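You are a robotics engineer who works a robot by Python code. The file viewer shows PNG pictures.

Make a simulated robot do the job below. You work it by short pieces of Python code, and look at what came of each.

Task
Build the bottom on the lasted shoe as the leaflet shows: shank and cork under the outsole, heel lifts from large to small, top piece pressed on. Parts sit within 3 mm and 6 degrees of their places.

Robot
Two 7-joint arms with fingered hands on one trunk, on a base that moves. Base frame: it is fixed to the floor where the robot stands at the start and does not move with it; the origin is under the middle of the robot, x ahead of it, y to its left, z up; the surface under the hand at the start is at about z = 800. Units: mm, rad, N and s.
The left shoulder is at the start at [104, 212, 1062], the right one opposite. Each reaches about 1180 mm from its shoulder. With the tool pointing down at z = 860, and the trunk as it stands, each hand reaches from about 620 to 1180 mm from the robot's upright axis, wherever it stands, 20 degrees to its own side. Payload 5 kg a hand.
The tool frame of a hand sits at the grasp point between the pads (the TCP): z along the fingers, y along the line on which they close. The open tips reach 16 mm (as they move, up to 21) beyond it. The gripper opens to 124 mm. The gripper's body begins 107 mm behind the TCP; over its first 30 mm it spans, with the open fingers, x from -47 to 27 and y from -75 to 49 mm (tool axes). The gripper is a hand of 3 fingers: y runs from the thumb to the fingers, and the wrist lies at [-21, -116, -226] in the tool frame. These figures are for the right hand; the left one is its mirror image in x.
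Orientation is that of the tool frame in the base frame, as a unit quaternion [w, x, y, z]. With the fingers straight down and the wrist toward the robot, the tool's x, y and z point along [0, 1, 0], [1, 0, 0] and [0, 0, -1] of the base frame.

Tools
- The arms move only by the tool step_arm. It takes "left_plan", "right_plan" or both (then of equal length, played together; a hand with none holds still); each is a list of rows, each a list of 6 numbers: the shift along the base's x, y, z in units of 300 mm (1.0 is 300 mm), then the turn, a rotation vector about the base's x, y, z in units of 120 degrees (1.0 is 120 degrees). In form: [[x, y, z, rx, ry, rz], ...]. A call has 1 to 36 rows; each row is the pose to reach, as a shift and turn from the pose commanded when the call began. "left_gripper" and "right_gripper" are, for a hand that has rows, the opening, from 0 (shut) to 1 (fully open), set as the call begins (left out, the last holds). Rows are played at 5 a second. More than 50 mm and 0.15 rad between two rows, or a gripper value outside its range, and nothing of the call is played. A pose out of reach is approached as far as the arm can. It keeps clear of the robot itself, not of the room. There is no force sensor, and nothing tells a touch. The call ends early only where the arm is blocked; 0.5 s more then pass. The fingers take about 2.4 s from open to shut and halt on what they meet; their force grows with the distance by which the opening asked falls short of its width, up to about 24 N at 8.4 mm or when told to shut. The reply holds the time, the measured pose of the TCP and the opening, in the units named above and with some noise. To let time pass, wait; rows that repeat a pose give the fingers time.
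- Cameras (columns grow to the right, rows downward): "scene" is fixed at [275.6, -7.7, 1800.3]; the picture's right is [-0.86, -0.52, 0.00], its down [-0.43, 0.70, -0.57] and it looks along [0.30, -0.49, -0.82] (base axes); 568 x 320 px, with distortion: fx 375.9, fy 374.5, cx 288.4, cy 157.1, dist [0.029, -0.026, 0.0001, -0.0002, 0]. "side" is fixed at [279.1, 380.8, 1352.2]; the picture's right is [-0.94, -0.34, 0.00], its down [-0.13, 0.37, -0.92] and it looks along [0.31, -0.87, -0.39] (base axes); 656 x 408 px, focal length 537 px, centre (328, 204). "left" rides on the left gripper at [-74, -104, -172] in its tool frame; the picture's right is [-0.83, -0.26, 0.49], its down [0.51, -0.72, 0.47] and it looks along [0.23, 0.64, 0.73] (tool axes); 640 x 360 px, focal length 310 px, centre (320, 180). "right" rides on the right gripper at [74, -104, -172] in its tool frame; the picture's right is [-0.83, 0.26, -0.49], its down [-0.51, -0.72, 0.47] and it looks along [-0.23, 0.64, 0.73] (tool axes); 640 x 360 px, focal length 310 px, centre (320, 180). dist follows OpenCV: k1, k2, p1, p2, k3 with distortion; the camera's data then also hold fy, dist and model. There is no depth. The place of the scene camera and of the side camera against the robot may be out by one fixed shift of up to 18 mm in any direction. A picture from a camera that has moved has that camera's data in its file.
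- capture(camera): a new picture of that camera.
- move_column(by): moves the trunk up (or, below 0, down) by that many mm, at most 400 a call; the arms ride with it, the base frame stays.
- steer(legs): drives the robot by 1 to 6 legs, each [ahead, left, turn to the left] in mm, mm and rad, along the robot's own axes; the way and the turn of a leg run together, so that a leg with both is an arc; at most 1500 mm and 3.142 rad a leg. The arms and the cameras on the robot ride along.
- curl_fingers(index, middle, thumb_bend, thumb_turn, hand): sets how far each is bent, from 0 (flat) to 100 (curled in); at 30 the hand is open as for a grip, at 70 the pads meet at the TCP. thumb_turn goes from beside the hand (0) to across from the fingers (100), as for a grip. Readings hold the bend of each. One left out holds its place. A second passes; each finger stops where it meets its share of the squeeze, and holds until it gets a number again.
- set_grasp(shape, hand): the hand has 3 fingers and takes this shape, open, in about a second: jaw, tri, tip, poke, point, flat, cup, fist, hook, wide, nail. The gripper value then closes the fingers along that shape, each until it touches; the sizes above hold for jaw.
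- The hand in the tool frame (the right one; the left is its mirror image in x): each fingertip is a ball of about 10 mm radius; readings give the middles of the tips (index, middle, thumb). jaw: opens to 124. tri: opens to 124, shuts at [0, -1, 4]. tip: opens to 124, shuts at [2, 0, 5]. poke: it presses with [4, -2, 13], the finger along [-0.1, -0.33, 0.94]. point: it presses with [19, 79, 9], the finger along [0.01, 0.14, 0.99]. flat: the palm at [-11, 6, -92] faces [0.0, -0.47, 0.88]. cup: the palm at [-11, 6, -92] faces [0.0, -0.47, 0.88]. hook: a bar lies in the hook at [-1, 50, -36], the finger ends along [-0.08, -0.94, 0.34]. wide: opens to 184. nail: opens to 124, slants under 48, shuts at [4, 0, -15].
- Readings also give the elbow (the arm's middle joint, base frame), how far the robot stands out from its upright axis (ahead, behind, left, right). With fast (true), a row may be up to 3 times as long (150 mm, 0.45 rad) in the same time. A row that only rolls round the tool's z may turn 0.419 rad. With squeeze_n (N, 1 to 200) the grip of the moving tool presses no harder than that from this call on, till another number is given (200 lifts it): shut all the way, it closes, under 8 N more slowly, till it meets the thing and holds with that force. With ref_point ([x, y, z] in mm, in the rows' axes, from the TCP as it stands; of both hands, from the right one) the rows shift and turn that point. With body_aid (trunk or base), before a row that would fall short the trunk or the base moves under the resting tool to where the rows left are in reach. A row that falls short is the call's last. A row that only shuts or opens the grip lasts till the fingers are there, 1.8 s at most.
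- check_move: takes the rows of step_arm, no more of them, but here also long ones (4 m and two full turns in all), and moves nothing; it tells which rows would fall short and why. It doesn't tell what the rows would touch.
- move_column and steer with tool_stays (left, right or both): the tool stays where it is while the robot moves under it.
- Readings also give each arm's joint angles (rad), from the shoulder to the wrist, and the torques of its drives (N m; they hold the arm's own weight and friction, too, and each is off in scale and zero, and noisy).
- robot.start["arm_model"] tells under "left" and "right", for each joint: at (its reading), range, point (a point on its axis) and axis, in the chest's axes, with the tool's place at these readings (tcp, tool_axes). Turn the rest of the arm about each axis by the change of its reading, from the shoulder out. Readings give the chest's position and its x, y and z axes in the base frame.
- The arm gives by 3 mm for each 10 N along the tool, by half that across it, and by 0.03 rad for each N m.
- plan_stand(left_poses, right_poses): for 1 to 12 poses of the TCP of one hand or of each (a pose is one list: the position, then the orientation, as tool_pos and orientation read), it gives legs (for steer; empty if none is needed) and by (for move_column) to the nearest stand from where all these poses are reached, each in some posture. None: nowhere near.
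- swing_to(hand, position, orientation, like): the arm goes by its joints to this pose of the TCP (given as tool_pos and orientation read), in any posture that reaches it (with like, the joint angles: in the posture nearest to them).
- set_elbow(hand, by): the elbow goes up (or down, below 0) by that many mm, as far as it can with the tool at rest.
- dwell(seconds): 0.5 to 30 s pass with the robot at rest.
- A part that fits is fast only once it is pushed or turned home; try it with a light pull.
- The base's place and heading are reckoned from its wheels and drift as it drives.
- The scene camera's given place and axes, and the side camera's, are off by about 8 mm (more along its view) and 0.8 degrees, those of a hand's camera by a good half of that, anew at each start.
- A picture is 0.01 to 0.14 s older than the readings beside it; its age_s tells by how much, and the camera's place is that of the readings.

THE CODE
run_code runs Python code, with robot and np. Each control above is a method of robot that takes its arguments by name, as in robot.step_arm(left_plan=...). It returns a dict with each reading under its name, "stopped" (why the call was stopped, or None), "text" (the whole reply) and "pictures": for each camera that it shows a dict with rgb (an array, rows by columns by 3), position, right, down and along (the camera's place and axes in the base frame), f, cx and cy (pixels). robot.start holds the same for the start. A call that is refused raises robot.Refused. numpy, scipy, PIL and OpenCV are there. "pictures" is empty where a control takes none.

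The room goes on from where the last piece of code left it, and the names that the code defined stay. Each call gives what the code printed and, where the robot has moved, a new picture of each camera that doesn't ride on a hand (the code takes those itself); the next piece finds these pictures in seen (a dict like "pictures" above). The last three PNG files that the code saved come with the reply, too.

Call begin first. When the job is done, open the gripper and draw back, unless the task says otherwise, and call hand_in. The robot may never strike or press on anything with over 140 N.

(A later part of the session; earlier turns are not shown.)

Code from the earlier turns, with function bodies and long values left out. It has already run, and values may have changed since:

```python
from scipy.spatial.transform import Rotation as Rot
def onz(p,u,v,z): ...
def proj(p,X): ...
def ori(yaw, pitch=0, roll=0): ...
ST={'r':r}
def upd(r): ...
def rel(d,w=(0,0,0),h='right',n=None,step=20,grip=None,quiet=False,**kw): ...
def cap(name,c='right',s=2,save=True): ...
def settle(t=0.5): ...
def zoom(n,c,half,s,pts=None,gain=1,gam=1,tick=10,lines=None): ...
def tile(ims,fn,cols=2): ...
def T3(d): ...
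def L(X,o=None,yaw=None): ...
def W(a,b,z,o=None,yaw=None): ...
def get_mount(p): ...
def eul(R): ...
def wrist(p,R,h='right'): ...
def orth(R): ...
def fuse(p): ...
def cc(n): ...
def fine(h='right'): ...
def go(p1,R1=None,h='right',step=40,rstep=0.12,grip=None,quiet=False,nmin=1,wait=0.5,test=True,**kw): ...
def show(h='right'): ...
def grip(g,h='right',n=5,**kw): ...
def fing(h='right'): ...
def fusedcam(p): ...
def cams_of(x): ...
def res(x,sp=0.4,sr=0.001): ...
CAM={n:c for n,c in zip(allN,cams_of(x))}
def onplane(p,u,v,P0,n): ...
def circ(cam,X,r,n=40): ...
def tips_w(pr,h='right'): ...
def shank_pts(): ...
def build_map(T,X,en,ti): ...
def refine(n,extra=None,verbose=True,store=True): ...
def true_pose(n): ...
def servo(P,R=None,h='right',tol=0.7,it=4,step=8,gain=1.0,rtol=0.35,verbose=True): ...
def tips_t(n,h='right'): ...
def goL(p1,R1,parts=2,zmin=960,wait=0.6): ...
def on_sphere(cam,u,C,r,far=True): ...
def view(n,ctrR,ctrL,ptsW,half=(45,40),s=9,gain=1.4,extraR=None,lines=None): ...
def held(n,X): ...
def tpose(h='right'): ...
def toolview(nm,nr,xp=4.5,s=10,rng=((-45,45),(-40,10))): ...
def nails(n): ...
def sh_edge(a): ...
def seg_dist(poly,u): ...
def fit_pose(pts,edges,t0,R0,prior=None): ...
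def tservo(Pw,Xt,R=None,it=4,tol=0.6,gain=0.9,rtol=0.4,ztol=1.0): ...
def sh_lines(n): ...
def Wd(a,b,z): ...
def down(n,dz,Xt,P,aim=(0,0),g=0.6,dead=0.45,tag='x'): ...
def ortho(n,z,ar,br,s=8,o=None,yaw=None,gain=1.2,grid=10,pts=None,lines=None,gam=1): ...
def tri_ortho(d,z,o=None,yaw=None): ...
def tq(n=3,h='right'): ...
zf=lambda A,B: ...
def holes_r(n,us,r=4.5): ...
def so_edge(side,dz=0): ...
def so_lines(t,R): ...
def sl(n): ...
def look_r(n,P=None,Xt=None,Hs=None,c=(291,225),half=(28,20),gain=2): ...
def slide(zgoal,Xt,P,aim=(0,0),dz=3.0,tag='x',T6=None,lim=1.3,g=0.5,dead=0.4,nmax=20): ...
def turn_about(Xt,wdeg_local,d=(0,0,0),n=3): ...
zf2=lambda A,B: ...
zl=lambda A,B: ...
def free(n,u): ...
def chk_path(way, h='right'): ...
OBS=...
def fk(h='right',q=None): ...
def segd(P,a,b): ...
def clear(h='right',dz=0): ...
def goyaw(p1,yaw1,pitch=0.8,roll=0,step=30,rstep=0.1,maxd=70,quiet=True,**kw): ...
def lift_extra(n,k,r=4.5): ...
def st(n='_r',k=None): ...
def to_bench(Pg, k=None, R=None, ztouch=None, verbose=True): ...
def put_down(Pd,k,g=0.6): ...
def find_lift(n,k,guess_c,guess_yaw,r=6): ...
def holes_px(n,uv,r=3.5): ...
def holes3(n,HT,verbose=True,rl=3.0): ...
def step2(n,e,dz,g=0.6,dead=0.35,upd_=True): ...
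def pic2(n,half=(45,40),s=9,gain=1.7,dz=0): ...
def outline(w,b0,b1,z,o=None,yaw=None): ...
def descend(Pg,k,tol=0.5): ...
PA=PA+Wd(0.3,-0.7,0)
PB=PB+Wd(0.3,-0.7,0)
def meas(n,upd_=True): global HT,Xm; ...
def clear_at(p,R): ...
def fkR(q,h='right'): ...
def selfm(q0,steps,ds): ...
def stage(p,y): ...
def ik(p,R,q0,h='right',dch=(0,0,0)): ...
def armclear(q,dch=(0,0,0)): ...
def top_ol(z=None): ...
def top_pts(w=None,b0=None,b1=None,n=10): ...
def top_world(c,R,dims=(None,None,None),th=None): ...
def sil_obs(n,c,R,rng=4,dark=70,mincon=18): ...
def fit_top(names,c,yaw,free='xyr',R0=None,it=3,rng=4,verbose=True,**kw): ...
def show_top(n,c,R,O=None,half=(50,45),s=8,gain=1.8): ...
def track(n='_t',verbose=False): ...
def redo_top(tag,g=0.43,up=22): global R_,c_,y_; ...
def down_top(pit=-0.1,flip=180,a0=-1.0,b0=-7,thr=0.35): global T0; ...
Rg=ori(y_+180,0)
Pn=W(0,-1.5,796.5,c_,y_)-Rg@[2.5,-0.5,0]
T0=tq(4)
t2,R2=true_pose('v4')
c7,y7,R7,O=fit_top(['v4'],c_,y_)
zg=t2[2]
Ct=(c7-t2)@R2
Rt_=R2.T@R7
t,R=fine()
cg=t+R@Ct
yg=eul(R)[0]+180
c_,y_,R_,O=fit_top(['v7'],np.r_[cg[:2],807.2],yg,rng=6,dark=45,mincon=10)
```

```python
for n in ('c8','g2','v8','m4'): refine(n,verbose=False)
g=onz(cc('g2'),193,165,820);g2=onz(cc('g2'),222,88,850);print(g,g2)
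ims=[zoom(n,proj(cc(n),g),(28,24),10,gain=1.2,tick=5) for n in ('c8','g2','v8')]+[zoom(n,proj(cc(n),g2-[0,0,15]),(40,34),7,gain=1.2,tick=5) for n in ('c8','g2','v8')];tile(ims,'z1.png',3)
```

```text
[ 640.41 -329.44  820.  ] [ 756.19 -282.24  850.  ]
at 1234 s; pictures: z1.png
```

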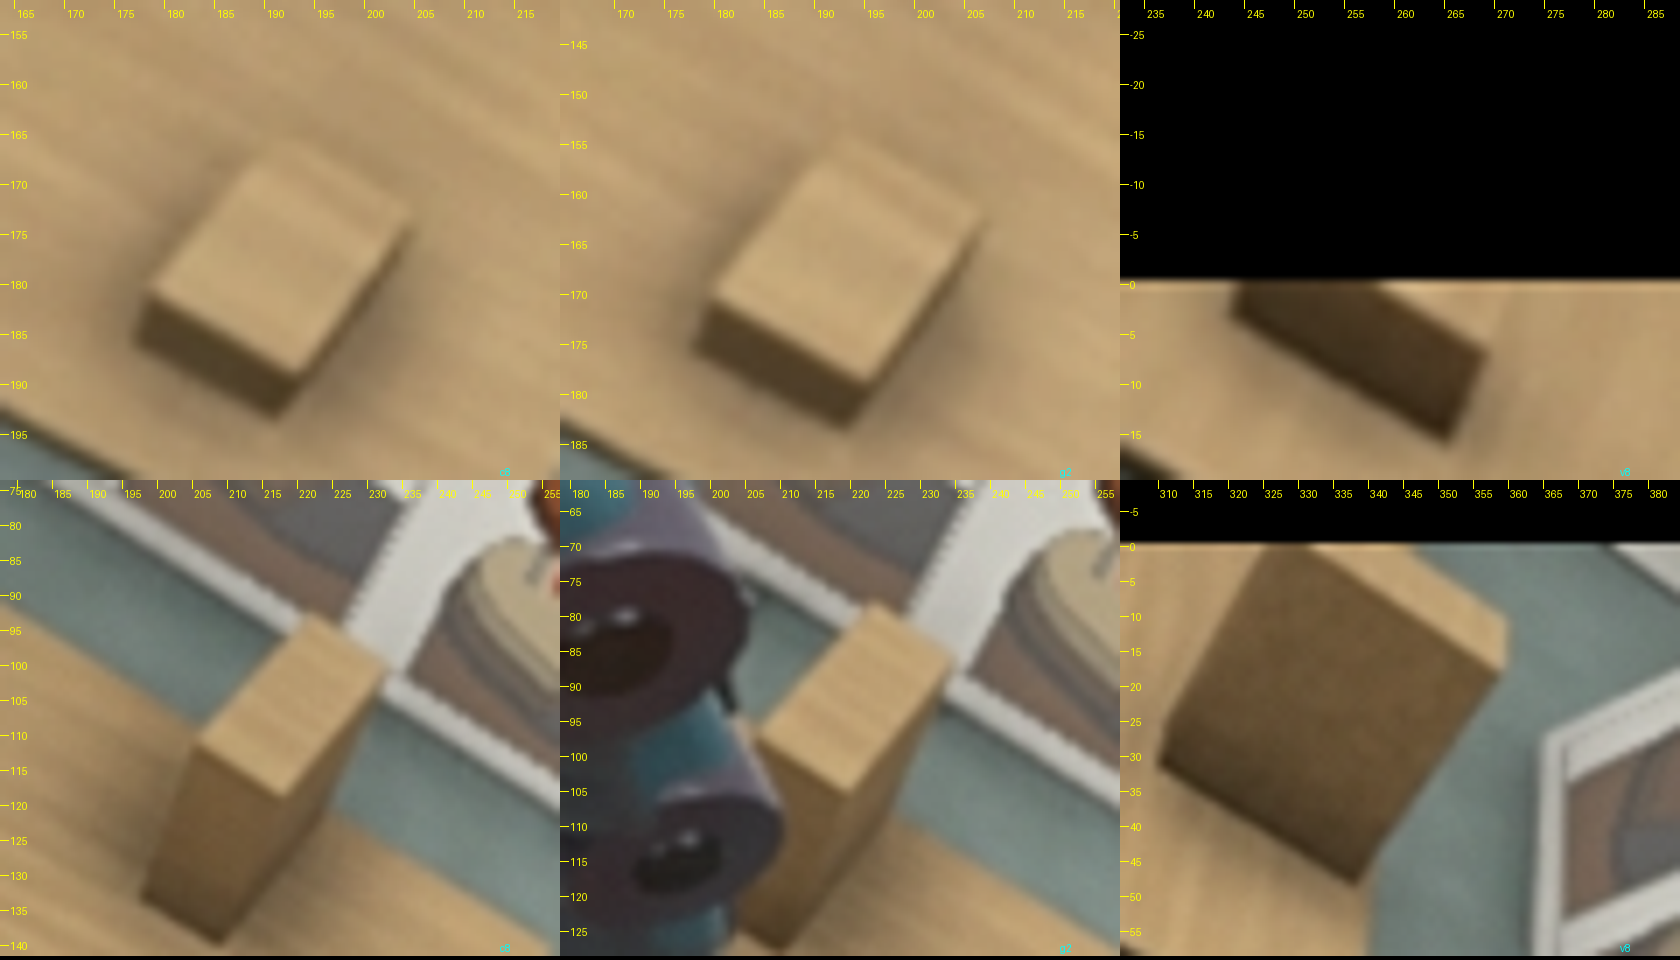

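```python
s1=T3({'c8':(193.3,189.0),'g2':(195.3,178.5),'v8':(269.5,7.0)});s1b=T3({'c8':(191.0,193.6),'g2':(193.3,183.5),'v8':(265.6,15.8)});print(s1,s1b)
zs=s1[0][2];SB=np.array([onz(cc('c8'),*u,zs) for u in((178.5,180.3),(193.3,189.0),(204.8,173.2),(190.3,165.0))]);print(SB,SB.mean(0))
b1=T3({'c8':(232.6,100.8),'g2':(235,86),'v8':(359.5,18)});print(b1);zb_=b1[0][2]
TB_=np.array([onz(cc('c8'),*u,zb_) for u in((205.6,111.3),(217.7,118.6),(232.6,100.8),(221,93.2))]);print(TB_,TB_.mean(0))
print('board',[onz(cc('c8'),*u,804) for u in((209,216.5),(257,141.5),(9,108),(108,48))])
for nm,B in(('small',SB),('tall',TB_)):
    print(nm,np.linalg.norm(B[1]-B[0]),np.linalg.norm(B[2]-B[1]),np.degrees(np.arctan2(*(B[2]-B[1])[[1,0]])))
    for y in (-80,-40,9,50,99):
        P=B.mean(0)+[0,0,12];q,er=ik(P,ori(y,0),np.array([0.0,2.2,0.3,1.8,1.5,-1.0,0.8-np.radians(y)]));print('  ',y,round(er,3),q.round(2),clear_at(P,ori(y,0)),armclear(q)[0])
```

```text
(array([ 642.9 , -337.13,  806.15]), [9.02, 8.4, 17.42]) (array([ 642.53, -337.09,  792.19]), [9.07, 8.5, 17.55])
[[ 630.47 -318.81  806.15]
 [ 633.44 -341.42  806.15]
 [ 665.01 -336.27  806.15]
 [ 661.18 -313.47  806.15]] [ 647.52 -327.49  806.15]
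(array([ 766.04, -295.02,  859.94]), [1.0, 0.38, 0.66])
[[ 713.83 -284.01  859.94]
 [ 717.22 -302.81  859.94]
 [ 764.63 -295.3   859.94]
 [ 761.67 -275.33  859.94]] [ 739.34 -289.36  859.94]
board [array([ 615.54, -383.01,  804.  ]), array([ 780.11, -357.08,  804.  ]), array([ 574.04, -121.9 ,  804.  ]), array([739.09, -94.74, 804.  ])]
small 22.797068925024433 31.985687100498144 9.266949015945851
   -80 0.0 [-0.14  2.56  0.42  2.13  1.5  -1.3   2.63] {'wrist': (188, 'last'), 'hand': (96, 'last'), 'cam': (152, 'leaflet')} {'upper': 297, 'fore': 151, 'wrist': 145}
   -40 0.0 [-0.1   2.28  0.43  2.28  1.03 -1.17  2.12] {'wrist': (132, 'last'), 'hand': (98, 'last'), 'cam': (167, 'last')} {'upper': 293, 'fore': 97, 'wrist': 96}
   9 0.0 [-0.06  1.93  0.46  2.24  1.03 -0.77  1.05] {'wrist': (49, 'last'), 'hand': (61, 'last'), 'cam': (84, 'last')} {'upper': 281, 'fore': 37, 'wrist': 36}
   50 0.0 [-0.13  1.9   0.53  2.05  1.88 -0.61 -0.35] {'wrist': (32, 'last'), 'hand': (47, 'last'), 'cam': (50, 'last')} {'upper': 273, 'fore': 18, 'wrist': 30}
   99 0.0 [-0.37  2.04  0.75  1.79  2.45 -1.06 -1.48] {'wrist': (105, 'last'), 'hand': (92, 'last'), 'cam': (35, 'last')} {'upper': 216, 'fore': 42, 'wrist': 84}
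tall 19.10231356161385 47.997635217438464 9.002677300875805
   -80 0.0 [-0.26  2.56  0.67  1.88  1.56 -1.48  2.45] {'wrist': (170, 'leaflet'), 'hand': (96, 'leaflet'), 'cam': (96, 'leaflet')} {'upper': 266, 'fore': 193, 'wrist': 147}
   -40 0.0 [-0.1   2.49  0.5   2.05  1.27 -1.08  2.01] {'wrist': (212, 'last'), 'hand': (85, 'leaflet'), 'cam': (170, 'leaflet')} {'upper': 304, 'fore': 169, 'wrist': 184}
   9 0.0 [-0.12  2.19  0.56  2.04  1.25 -0.68  1.03] {'wrist': (139, 'last'), 'hand': (79, 'leaflet'), 'cam': (174, 'last')} {'upper': 279, 'fore': 99, 'wrist': 135}
   50 0.0 [-0.28  2.09  0.74  1.86  2.05 -0.65 -0.38] {'wrist': (143, 'last'), 'hand': (83, 'leaflet'), 'cam': (143, 'last')} {'upper': 236, 'fore': 86, 'wrist': 141}
   99 0.0 [-0.47  2.22  0.9   1.56  2.53 -1.15 -1.46] {'wrist': (132, 'leaflet'), 'hand': (96, 'leaflet'), 'cam': (144, 'last')} {'upper': 185, 'fore': 104, 'wrist': 109}
at 1234 s; pictures: none, as the robot has not moved
```

```python
OBS['last']=np.r_[OBS['last'],outline(24.5,-24.5,28,975),outline(27,-26.5,31,964),[PA,PB]]
def nail_pick(b0=-1.0,flip=0):
    global c_,y_,R_,Ct,Rt_,zg,T0
    grip(0.405,n=3,squeeze_n=200)
    Rg=ori(y_+flip,0);Pn=W(0,b0,796.5,c_,y_)-Rg@[2.8,-0.5,0];t,R=st()
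    rel(Pn+[0,0,26]-t,np.degrees(Rot.from_matrix(Rg@R.T).as_rotvec()),step=8,quiet=True);settle(0.5);print(clear(dz=-24))
    if clear(dz=-24)['fore'][0]<25: upd(robot.set_elbow(hand='right',by=40));settle(0.5);print(clear(dz=-24))
    t,R=st();rel((Pn+[0,0,14]-t)*[.7,.7,1],step=3,quiet=True);settle(0.5)
    cap('w0');refine('w0',verbose=False);c_,y_,R_,O=fit_top(['w0'],c_,y_,dark=45,mincon=10);print([L(x,c_,y_) for x in tips_t('w0')],clear())
    return W(0,b0,796.5,c_,y_)-Rg@[2.8,-0.5,0]
Pn=nail_pick()
```

```text
{'upper': (79, 'last'), 'fore': (12, 'last'), 'wrist': (101, 'leaflet2'), 'hand': (53, 'leaflet'), 'cam': (140, 'last')}
{'upper': (90, 'last'), 'fore': (21, 'last'), 'wrist': (100, 'leaflet2'), 'hand': (53, 'leaflet'), 'cam': (140, 'last')}
top [ 796.77 -645.46  807.2 ] yaw 88.87 normal [0. 0. 1.] n [60] res 0.28
[array([ 34.09,   0.17, 823.38]), array([ -3.96, -16.86, 867.46]), array([-35.9 ,  -1.55, 825.87])] {'upper': (78, 'last'), 'fore': (20, 'last'), 'wrist': (107, 'leaflet2'), 'hand': (60, 'leaflet'), 'cam': (141, 'last')}
at 1240 s; pictures: scene, side, w0.png
```

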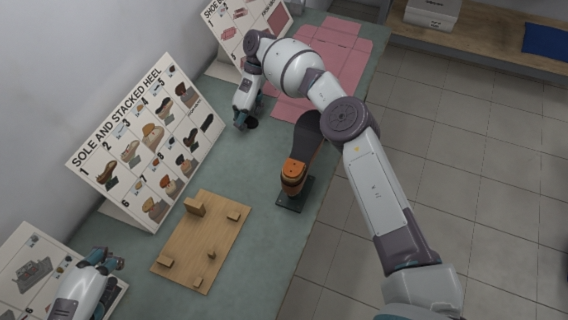

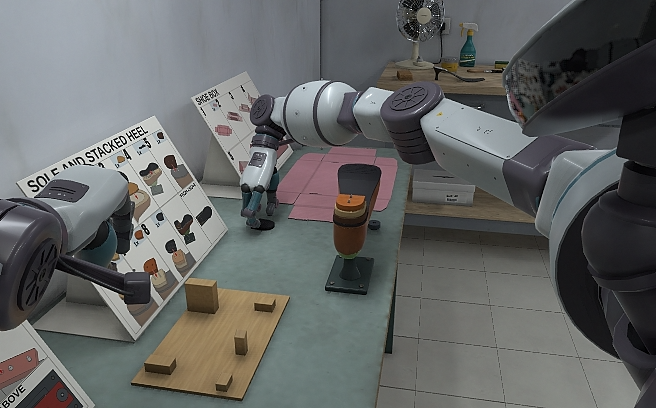

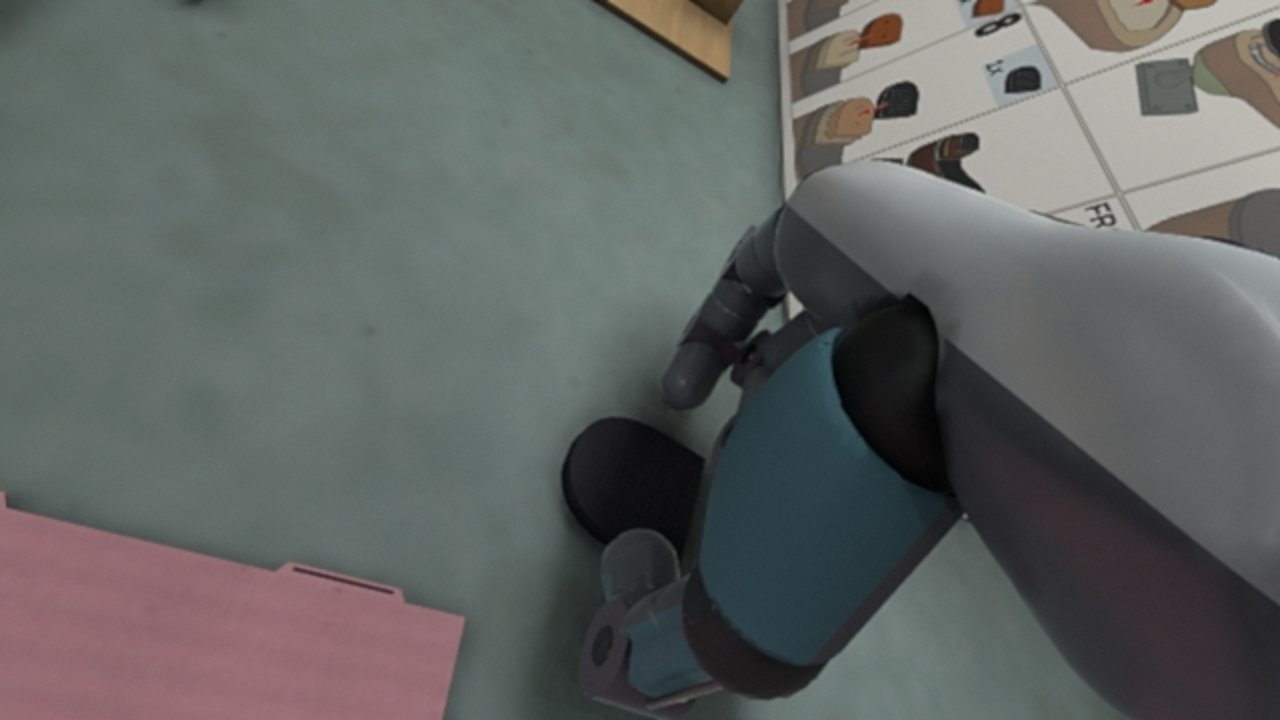

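```python
upd(robot.set_elbow(hand='right',by=25));settle(0.5);print(clear(dz=-13),ST['r']['right_elbow'],ST['r']['right_joint angles'])
def nail_close(Pn):
    global Ct,Rt_,zg,T0
    for zz in (7,4):
        t,R=st();rel((Pn+[0,0,zz]-t)*[.6,.6,1],step=2.5,quiet=True);settle(0.5)
    T0=tq(4);print(clear())
    for i in range(7):
        t,R=st();d=Pn-t;c=0.5*np.where(np.abs(d[:2])>1.0,d[:2],0)
        rel([c[0],c[1],-1.1],quiet=True);settle(0.5);dT=tq(3)-T0;t,R=st();print(i,t-Pn,fine()[0][2].round(1),eul(R),dT[[3,4,5]],tips_t('_r')[[0,2],2])
        if np.hypot(dT[4],dT[5])>0.5:break
    grip(0.0,n=6,squeeze_n=5);settle(1.0);fing();print(fine()[0],(tq(2)-T0)[[4,5]])
    cap('w1',save=False);t2,R2=true_pose('w1');c7,y7,R7,O=fit_top(['w1'],c_,y_);zg=t2[2];Ct=(c7-t2)@R2;Rt_=R2.T@R7;print(Ct,zg)
    rel([0,0,10],n=2,quiet=True);settle(0.5);print(track());cap('w2');fing()
nail_close(Pn)
```

```text
{'upper': (87, 'last'), 'fore': (21, 'last'), 'wrist': (101, 'leaflet2'), 'hand': (55, 'leaflet'), 'cam': (140, 'last')} [437.6, -553.0, 1115.0] [-0.784, 2.3, 0.777, 0.527, 2.803, -1.628, -2.037]
{'upper': (75, 'last'), 'fore': (15, 'last'), 'wrist': (103, 'leaflet2'), 'hand': (56, 'leaflet'), 'cam': (140, 'last')}
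0 [0.21 0.59 2.2 ] 799.4 [88.92  0.14 -0.09] [-0.08  0.04 -0.11] [811.66 814.06]
1 [0.1  0.64 2.1 ] 798.8 [88.91  0.17 -0.12] [0.41 0.02 0.04] [811.54 813.98]
2 [-0.28  0.39  1.59] 798.1 [88.9   0.27 -0.17] [ 0.38 -0.21  0.08] [811.  813.5]
3 [-0.4   0.32  1.07] 797.9 [88.88  0.29 -0.1 ] [ 0.87 -0.37 -0.12] [810.53 812.94]
4 [-0.26  0.67  1.29] 798.8 [88.8   0.16  0.18] [ 1.75 -0.67 -0.18] [811.01 812.98]
open 39.8 bend [69.0, 100.0, 50.0, 100.0] tips [[4.5, 29.3, -15.0], [-12.7, -3.2, -69.3], [2.7, -31.8, -15.9]]
[ 801.26 -644.7   796.17] [ 0.11 -0.1 ]
top [ 796.26 -644.6   807.2 ] yaw 88.9 normal [0. 0. 1.] n [58] res 0.46
[  5.     0.02 -11.04] 796.1620935021281
(array([ 0.73, -1.86, -0.  ]), np.float64(1.3), 50, 39.4, np.float64(805.5))
open 39.4 bend [69.0, 100.0, 50.0, 100.0] tips [[4.5, 29.3, -15.0], [-12.7, -3.2, -69.3], [2.8, -31.0, -16.6]]
at 1261 s; pictures: scene, side, w2.png
```

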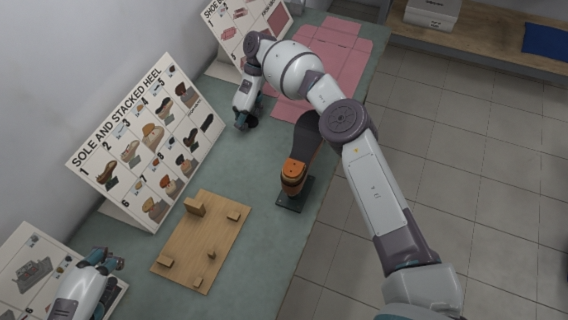

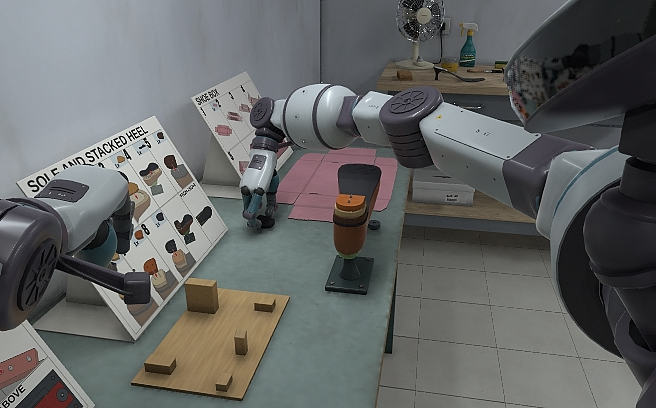

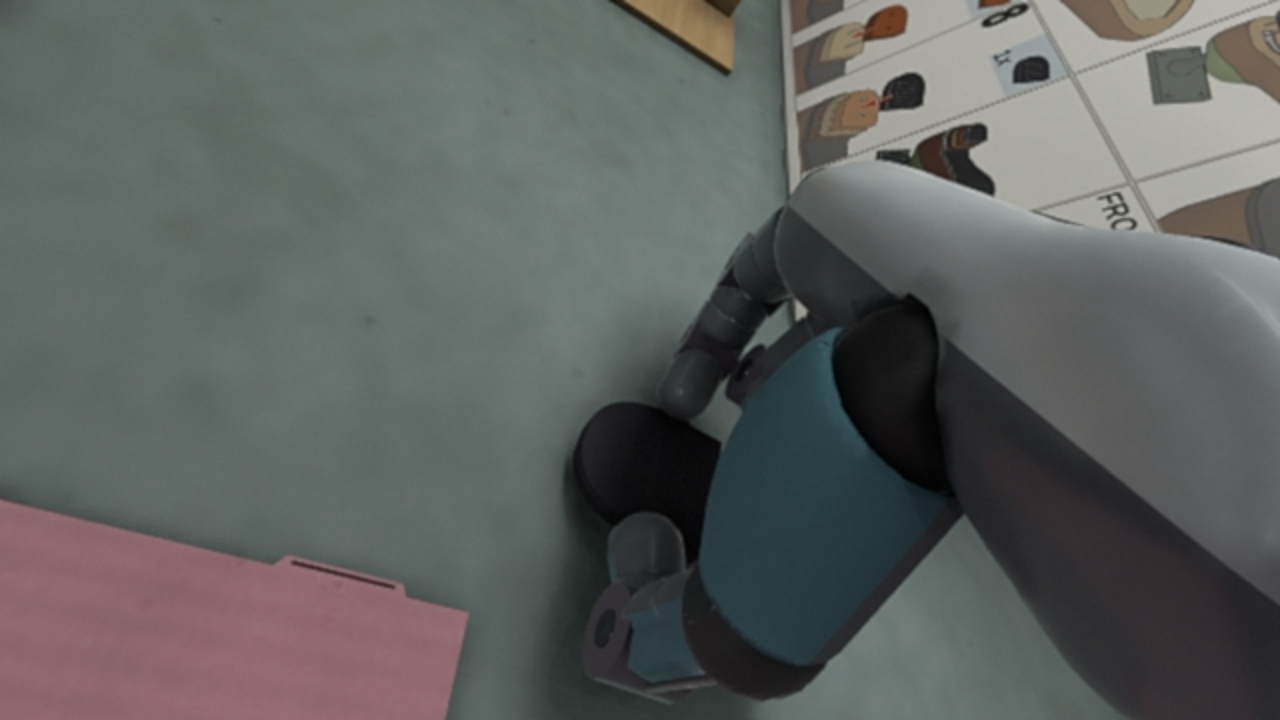

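```python
BC=TB_.mean(0);Rb=ori(99.0,0);Pb=BC+[0,0,7.2]-Rb@Ct;print(Pb)
ok=True
for p,y in (([775,-570,808],92),([750,-490,808],96),([Pb[0]+8,-415,808],99)):
    goyaw(p,y,pitch=0.0,step=14,rstep=0.05);tr=track();c2_=clear();print(y,tr,{a:b[0] for a,b in c2_.items()},ST['r']['right_elbow'])
    if tr[3]<37: ok=False;break
    if c2_['fore'][0]<25: upd(robot.set_elbow(hand='right',by=30));settle(0.5)
if ok:
    go([Pb[0]+8,-410,868],Rb,step=12,quiet=True,wait=0);go([Pb[0],Pb[1],868],Rb,step=14,quiet=True);print(track(),clear())
cap('w3');show()
```

```text
[ 744.28 -288.6   856.1 ]
92 (array([ 0.75, -2.14,  0.01]), np.float64(1.0), 49, 39.4, np.float64(809.1)) {'upper': 129, 'fore': 24, 'wrist': 102, 'hand': 69, 'cam': 93} [376.3, -601.0, 1129.7]
96 (array([ 0.74, -2.07, -0.02]), np.float64(0.98), 47, 39.4, np.float64(806.8)) {'upper': 152, 'fore': 18, 'wrist': 98, 'hand': 80, 'cam': 66} [353.9, -613.2, 1138.5]
99 (array([ 0.71, -1.98, -0.01]), np.float64(1.16), 49, 39.4, np.float64(809.0)) {'upper': 146, 'fore': 30, 'wrist': 82, 'hand': 69, 'cam': 90} [372.0, -599.2, 1149.6]
(array([ 0.69, -1.39,  0.  ]), np.float64(0.93), 55, 39.4, np.float64(867.3)) {'upper': (167, 'last'), 'fore': (91, 'last'), 'wrist': (104, 'leaflet'), 'hand': (91, 'leaflet'), 'cam': (132, 'last')}
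right t 1274.3 pos [ 742.89 -288.56  867.3 ] yaw,roll,pitch [99.27 -0.13 -0.09] open 39.4 q [-0.57  2.2   1.02  1.55  2.45 -1.18 -1.43] elb [389.7, -578.8, 1184.9]
at 1274 s; pictures: scene, side, w3.png
```

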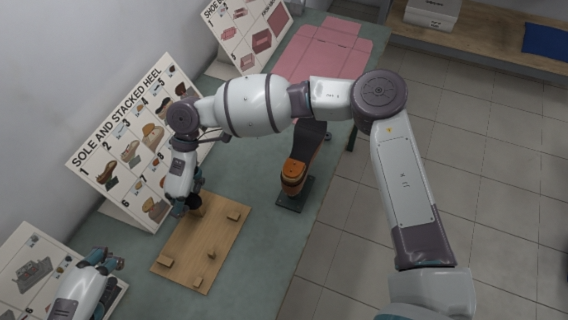

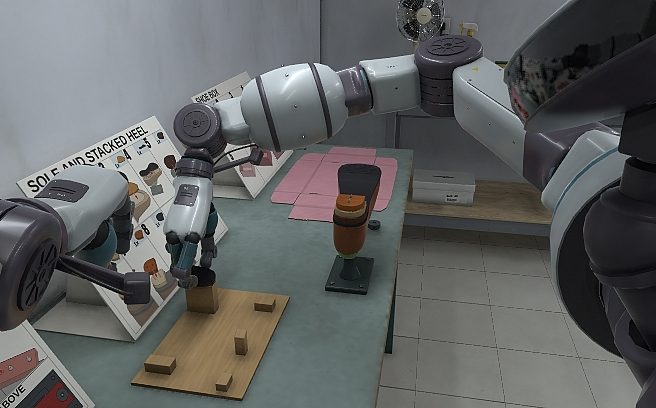

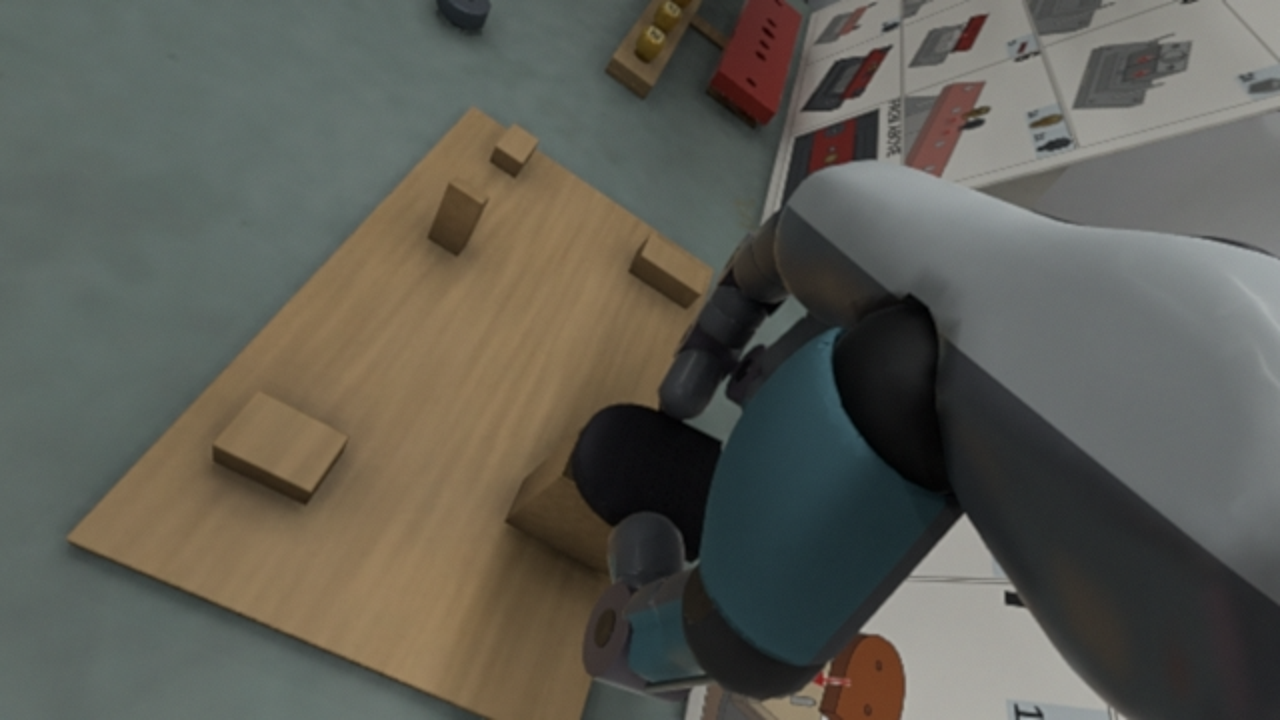

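```python
refine('w3');t,R=true_pose('w3');print(t+R@(Ct+[0.7,-1.0,0.8])-BC)
blk=np.r_[TB_,TB_[:1]];blk0=blk.copy();blk0[:,2]=804
im=zoom('w3',proj(cc('w3'),BC-[0,0,15]),(60,55),7,lines=[proj(cc('w3'),blk),proj(cc('w3'),blk0)],gain=1.6);im.save('z1.png')
d=BC+[0,0,7.2]-(t+R@(Ct+[0.7,-1.0,1.0]));rel([d[0],d[1],d[2]+3],step=2.5,quiet=True);settle(0.5);T0=tq(2)
for i in range(5):
    rel([0,0,-1.1],quiet=True);settle(0.5);dT=tq(2)-T0;tr=track();print(tr,dT[[4,5]])
    if np.hypot(dT[4],dT[5])>0.3 or tr[4]<856.3:break
cap('w4')
```

```text
w3 n 1 d [0.64 0.8  0.06] [ 0.04 -0.03 -0.01] res 2.7 -> 0.21
[-1.19 -0.16 17.77]
(array([ 1.19, -1.98,  0.  ]), np.float64(1.13), 49, 39.4, np.float64(860.0)) [-0.02  0.5 ]
at 1278 s; pictures: scene, side, z1.png, w4.png
```

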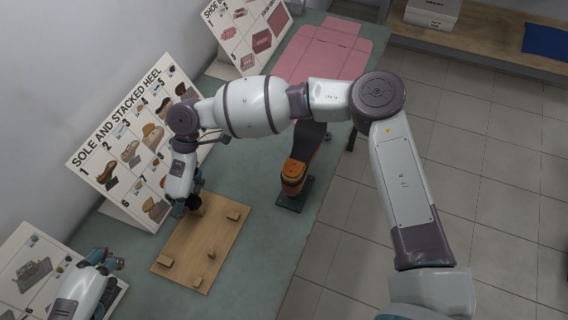

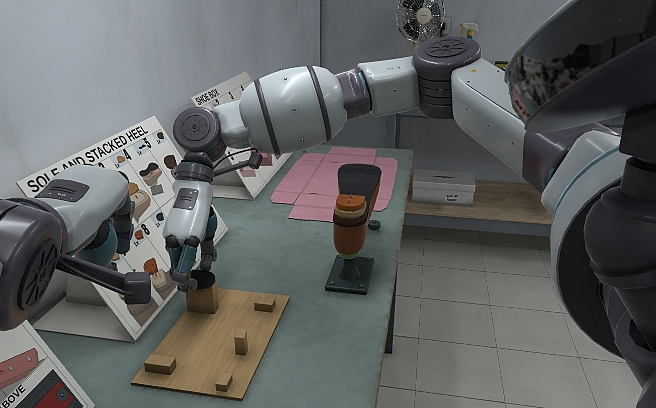

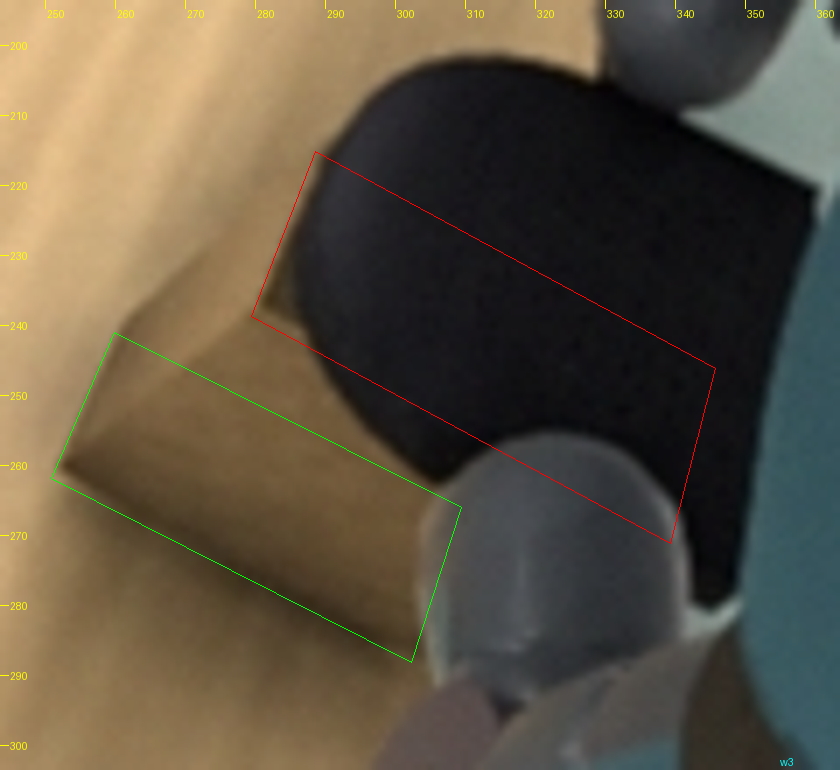

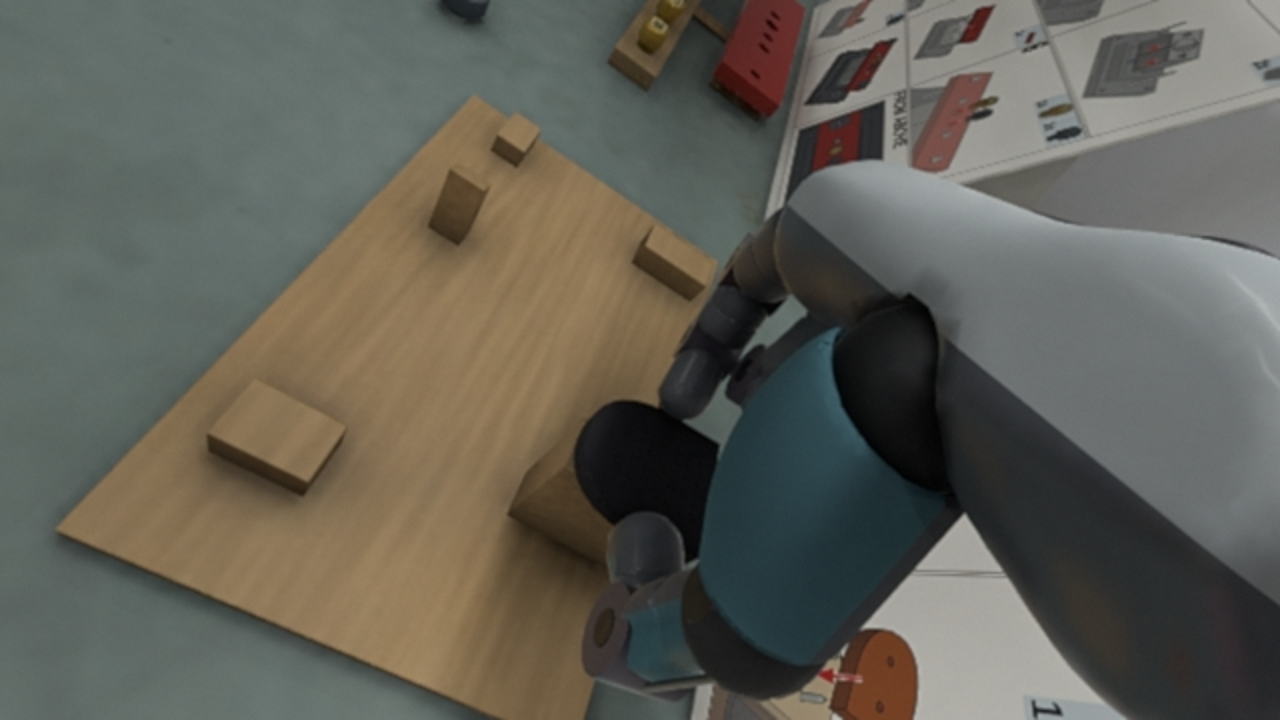

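```python
for i in range(2):
    rel([0,0,-1.0],quiet=True);settle(0.5);dT=tq(2)-T0;print(track(),dT[[4,5]])
    if np.hypot(dT[4],dT[5])>0.6:break
grip(0.39,n=5,squeeze_n=200);settle(0.5);fing();cap('w5',save=False)
rel([0,0,12],step=4,quiet=True);rel([0,0,45],step=15,quiet=True);settle(0.5)
upd(robot.set_grasp(shape='tri',hand='right'));grip(0.48,n=7);settle(0.5);fing()
cap('w6');refine('w6');c_,y_,R_,O=fit_top(['w6'],BC+[0,0,7.5],99,rng=6,dark=50,mincon=12);show_top('w6',c_,R_,O).save('z1.png')
```

```text
(array([ 1.17, -1.79, -0.  ]), np.float64(0.97), 49, 39.5, np.float64(859.9)) [-0.64  0.32]
open 48.0 bend [64.0, 93.0, 44.0, 100.0] tips [[3.2, 33.3, -15.3], [-12.6, -3.6, -57.2], [3.1, -35.3, -16.7]]
open 59.6 bend [51.0, 51.0, 51.0, 100.0] tips [[12.4, 38.6, 5.1], [-13.4, 39.2, 4.5], [-0.6, -41.1, 4.6]]
w6 n 1 d [ 0.67  0.06 -0.03] [ 0.   -0.04 -0.01] res 1.45 -> 0.19
top [ 740.67 -288.15  867.44] yaw 98.36 normal [0. 0. 1.] n [63] res 0.47
at 1288 s; pictures: scene, side, w6.png, z1.png
```

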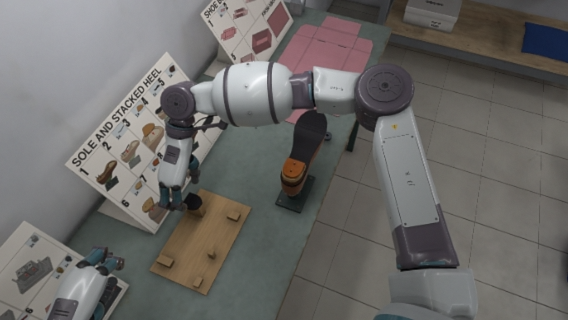

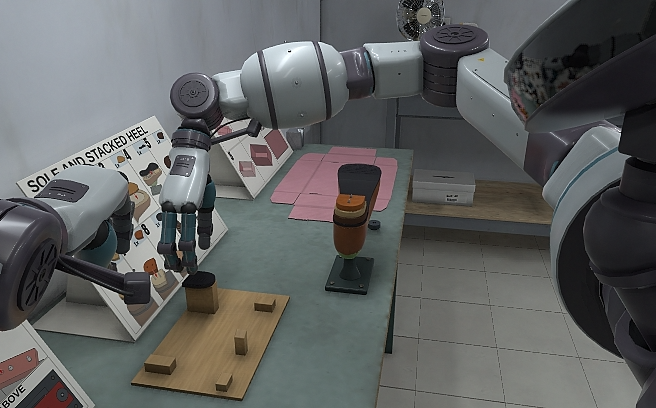

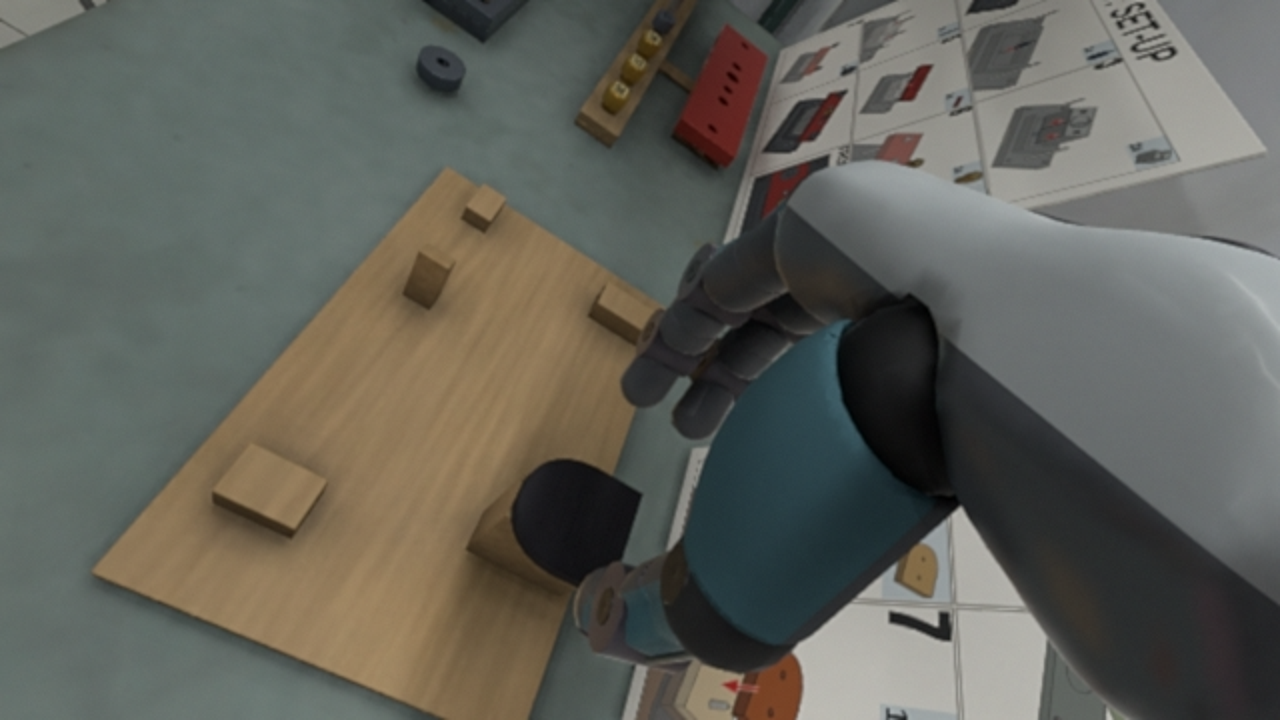

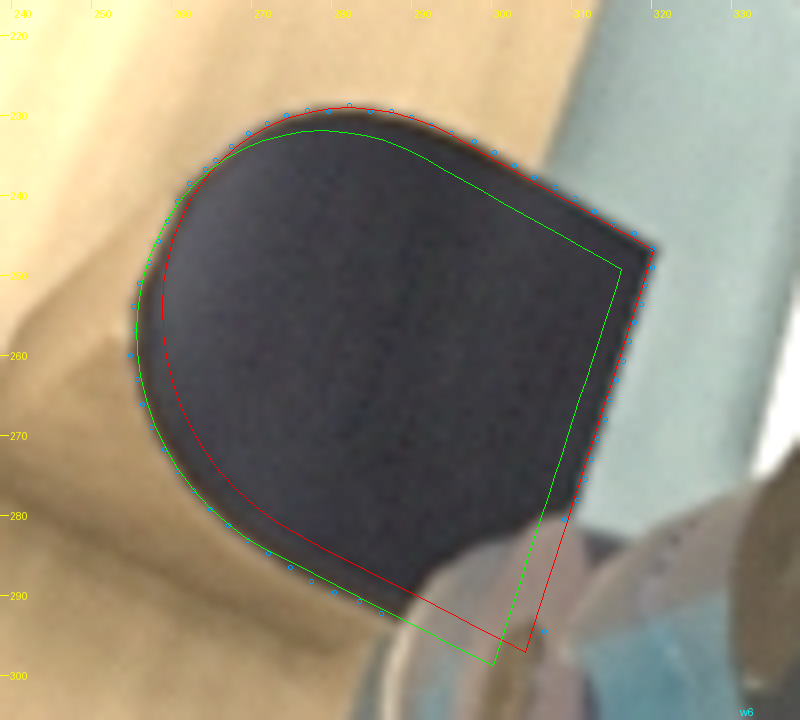

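```python
p0,R0=fine()
goyaw(p0+[-45,-50,-5],70,pitch=0.0,step=15);rel([0,0,-3],step=2,quiet=True);settle(0.5);cap('w7',save=False);refine('w7')
goyaw(p0+[-10,-10,0],45,pitch=0.0,step=15);rel([0,0,-3],step=2,quiet=True);settle(0.5);cap('w8',save=False);refine('w8')
c_,y_,R_,O=fit_top(['w6','w7','w8'],c_+[0,0,2],y_,free='xyrz',rng=6,dark=50,mincon=12)
c2,y2,R2_,O2=fit_top(['w6','w7','w8'],c_,y_,free='xyrzt',rng=3,dark=50,mincon=12)
tile([show_top(n,c_,R_,O,half=(42,42),s=7) for n in('w6','w7','w8')],'z1.png',3)
```

```text
w7 n 6 d [ 0.29  0.45 -0.62] [-0.04 -0.01  0.03] res 0.94 -> 0.15
w8 n 32 d [ 0.47  0.67 -0.58] [-0.03 -0.04  0.03] res 0.88 -> 0.46
top [ 740.07 -289.72  870.43] yaw 98.58 normal [0. 0. 1.] n [63, 30, 70] res 0.31
top [ 739.91 -289.73  870.22] yaw 98.76 normal [-0.06 -0.01  1.  ] n [63, 29, 71] res 0.26
at 1295 s; pictures: scene, side, z1.png
```

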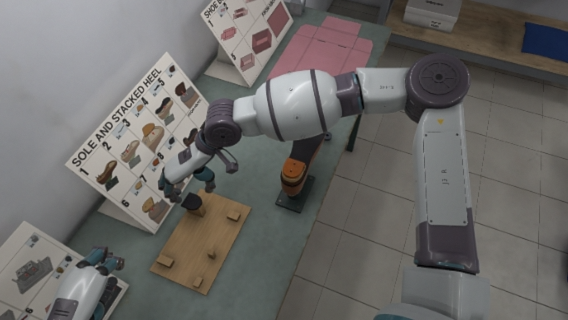

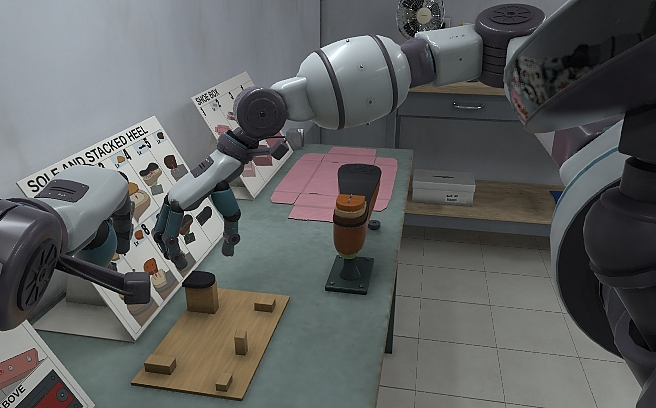

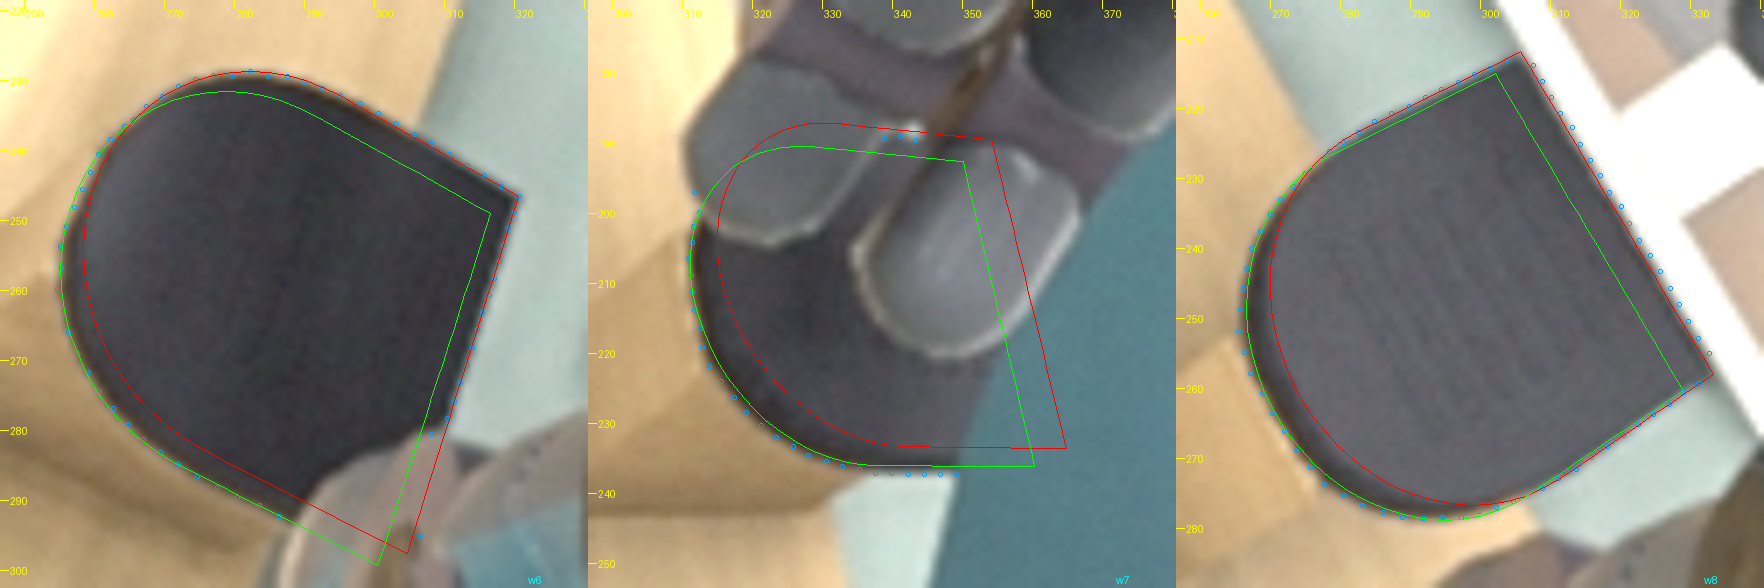

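```python
c_[2]=870.0;Pg=W(1.2,-7,872.7,c_,y_)
goyaw(Pg+[0,0,40],y_,pitch=1.0,step=15,maxd=40);rel([0,0,-16],step=4,quiet=True);settle(0.5);print(clear(dz=-24))
def rel_to_piece(n,b0=-7,z=872.7,a0=1.2):
    global c_,y_,R_
    cap(n,save=False);CAM.pop(n,None);c_,y_,R_,O=fit_top([n],c_,y_,dark=50,mincon=12,verbose=False);t,R=true_pose(n);d=W(a0,b0,z,c_,y_)-t
    print(n,'err',-d,'yaw',round(eul(R)[0]-y_,2),eul(R)[1:],'n',len(O[n]),[L(x,c_,y_) for x in tips_t(n)]);return d,R
d,R=rel_to_piece('x0');rel(d*[.8,.8,1]+[0,0,9],np.degrees(Rot.from_matrix(ori(y_,1.0)@R.T).as_rotvec()),step=4,quiet=True);settle(0.5)
d,R=rel_to_piece('x1');rel(d*[.6,.6,1]+[0,0,2],step=2.5,quiet=True);settle(0.5)
for i in range(4):
    d,R=rel_to_piece('x2')
    if abs(d[2])<0.6 and np.abs(d[:2]).max()<1.3:break
    rel(d*[.6,.6,.8],quiet=True);settle(0.5)
cap('x3')
```

```text
{'upper': (171, 'last'), 'fore': (95, 'last'), 'wrist': (103, 'leaflet'), 'hand': (91, 'leaflet'), 'cam': (135, 'last')}
x0 err [ 1.05  0.96 23.04] yaw -0.05 [-0.03  0.82] n 64 [array([ 40.67,   4.18, 891.19]), array([ 41.24, -21.62, 891.81]), array([-39.04,  -8.75, 890.56])]
x1 err [-0.55  0.72  8.66] yaw -0.24 [-0.04  0.81] n 64 [array([ 40.72,   5.67, 876.8 ]), array([ 41.2 , -20.14, 877.42]), array([-39.04,  -7.  , 876.18])]
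x2 err [-0.1   0.07  2.21] yaw -0.13 [-0.01  0.84] n 65 [array([ 39.99,   5.4 , 870.38]), array([ 40.52, -20.4 , 870.99]), array([-39.74,  -7.42, 869.71])]
x2 err [-0.2  -0.    1.41] yaw 0.33 [0.02 0.78] n 66 [array([ 39.82,   5.82, 869.54]), array([ 40.56, -19.97, 870.14]), array([-39.8 ,  -7.64, 868.96])]
x2 err [-0.13  0.02  0.23] yaw 0.01 [0.08 0.79] n 66 [array([ 39.9 ,   5.54, 868.38]), array([ 40.5 , -20.26, 868.95]), array([-39.8 ,  -7.47, 867.77])]
at 1305 s; pictures: scene, side, x3.png
```

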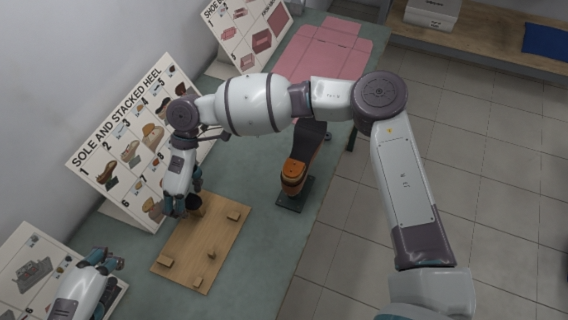

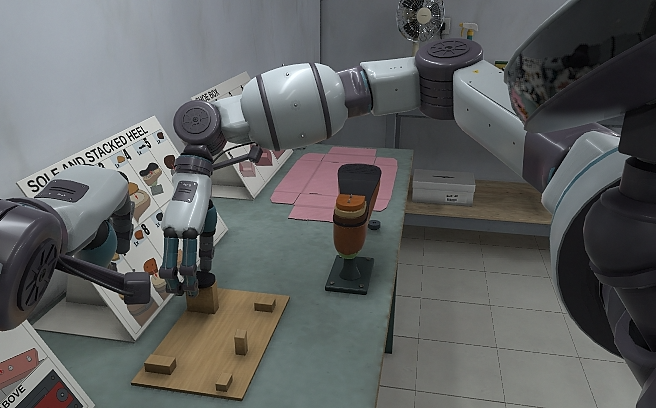

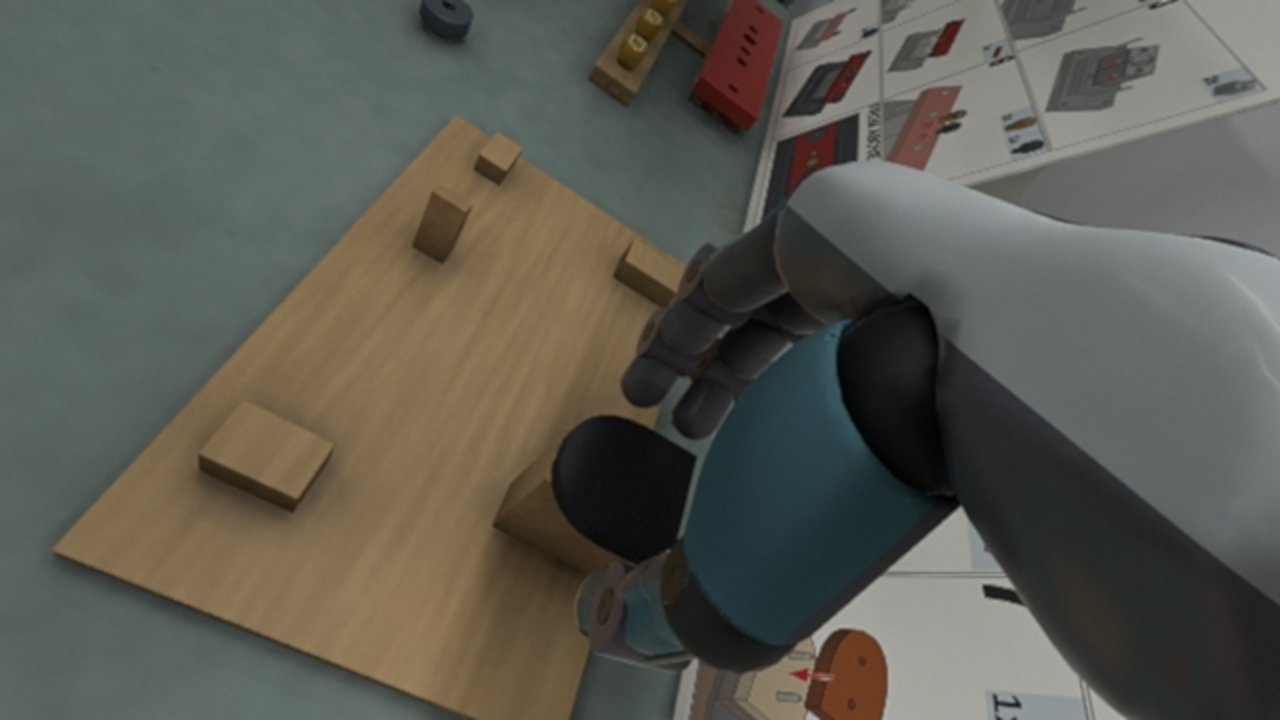

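```python
grip(0.0,n=10,squeeze_n=6);settle(1.0);fing()
cap('x4',save=False);t2,R2=true_pose('x4');c7,y7,R7,O=fit_top(['x4'],c_,y_,dark=50,mincon=12);Ct=(c7-t2)@R2;Rt_=R2.T@R7;print(Ct,[L(x,c7,y7) for x in tips_t('x4')])
rel([0,0,6],step=2,quiet=True);settle(0.5);print(track());settle(3);print(track());cap('x5');fing()
t,R=true_pose('x5');show_top('x5',t+R@Ct,R@Rt_).save('z1.png')
```

```text
open 43.1 bend [58.0, 57.0, 55.0, 100.0] tips [[12.0, 29.4, 4.1], [-11.6, 28.4, 4.7], [-0.2, -32.3, 2.7]]
top [ 738.66 -289.43  870.  ] yaw 97.03 normal [0. 0. 1.] n [55] res 0.21
[ 6.84 -0.75  2.94] [array([ 30.03,   5.9 , 869.26]), array([ 29.61, -17.71, 868.61]), array([-31.37,  -7.81, 869.79])]
(array([ 0.52, -0.24, -0.  ]), np.float64(-0.97), 47, 41.1, np.float64(877.7))
(array([-0.05,  0.02,  0.  ]), np.float64(0.23), 45, 42.8, np.float64(877.7))
open 42.8 bend [58.0, 57.0, 55.0, 100.0] tips [[12.0, 29.4, 4.1], [-11.6, 28.4, 4.7], [0.2, -33.4, 2.8]]
at 1313 s; pictures: scene, side, x5.png, z1.png
```

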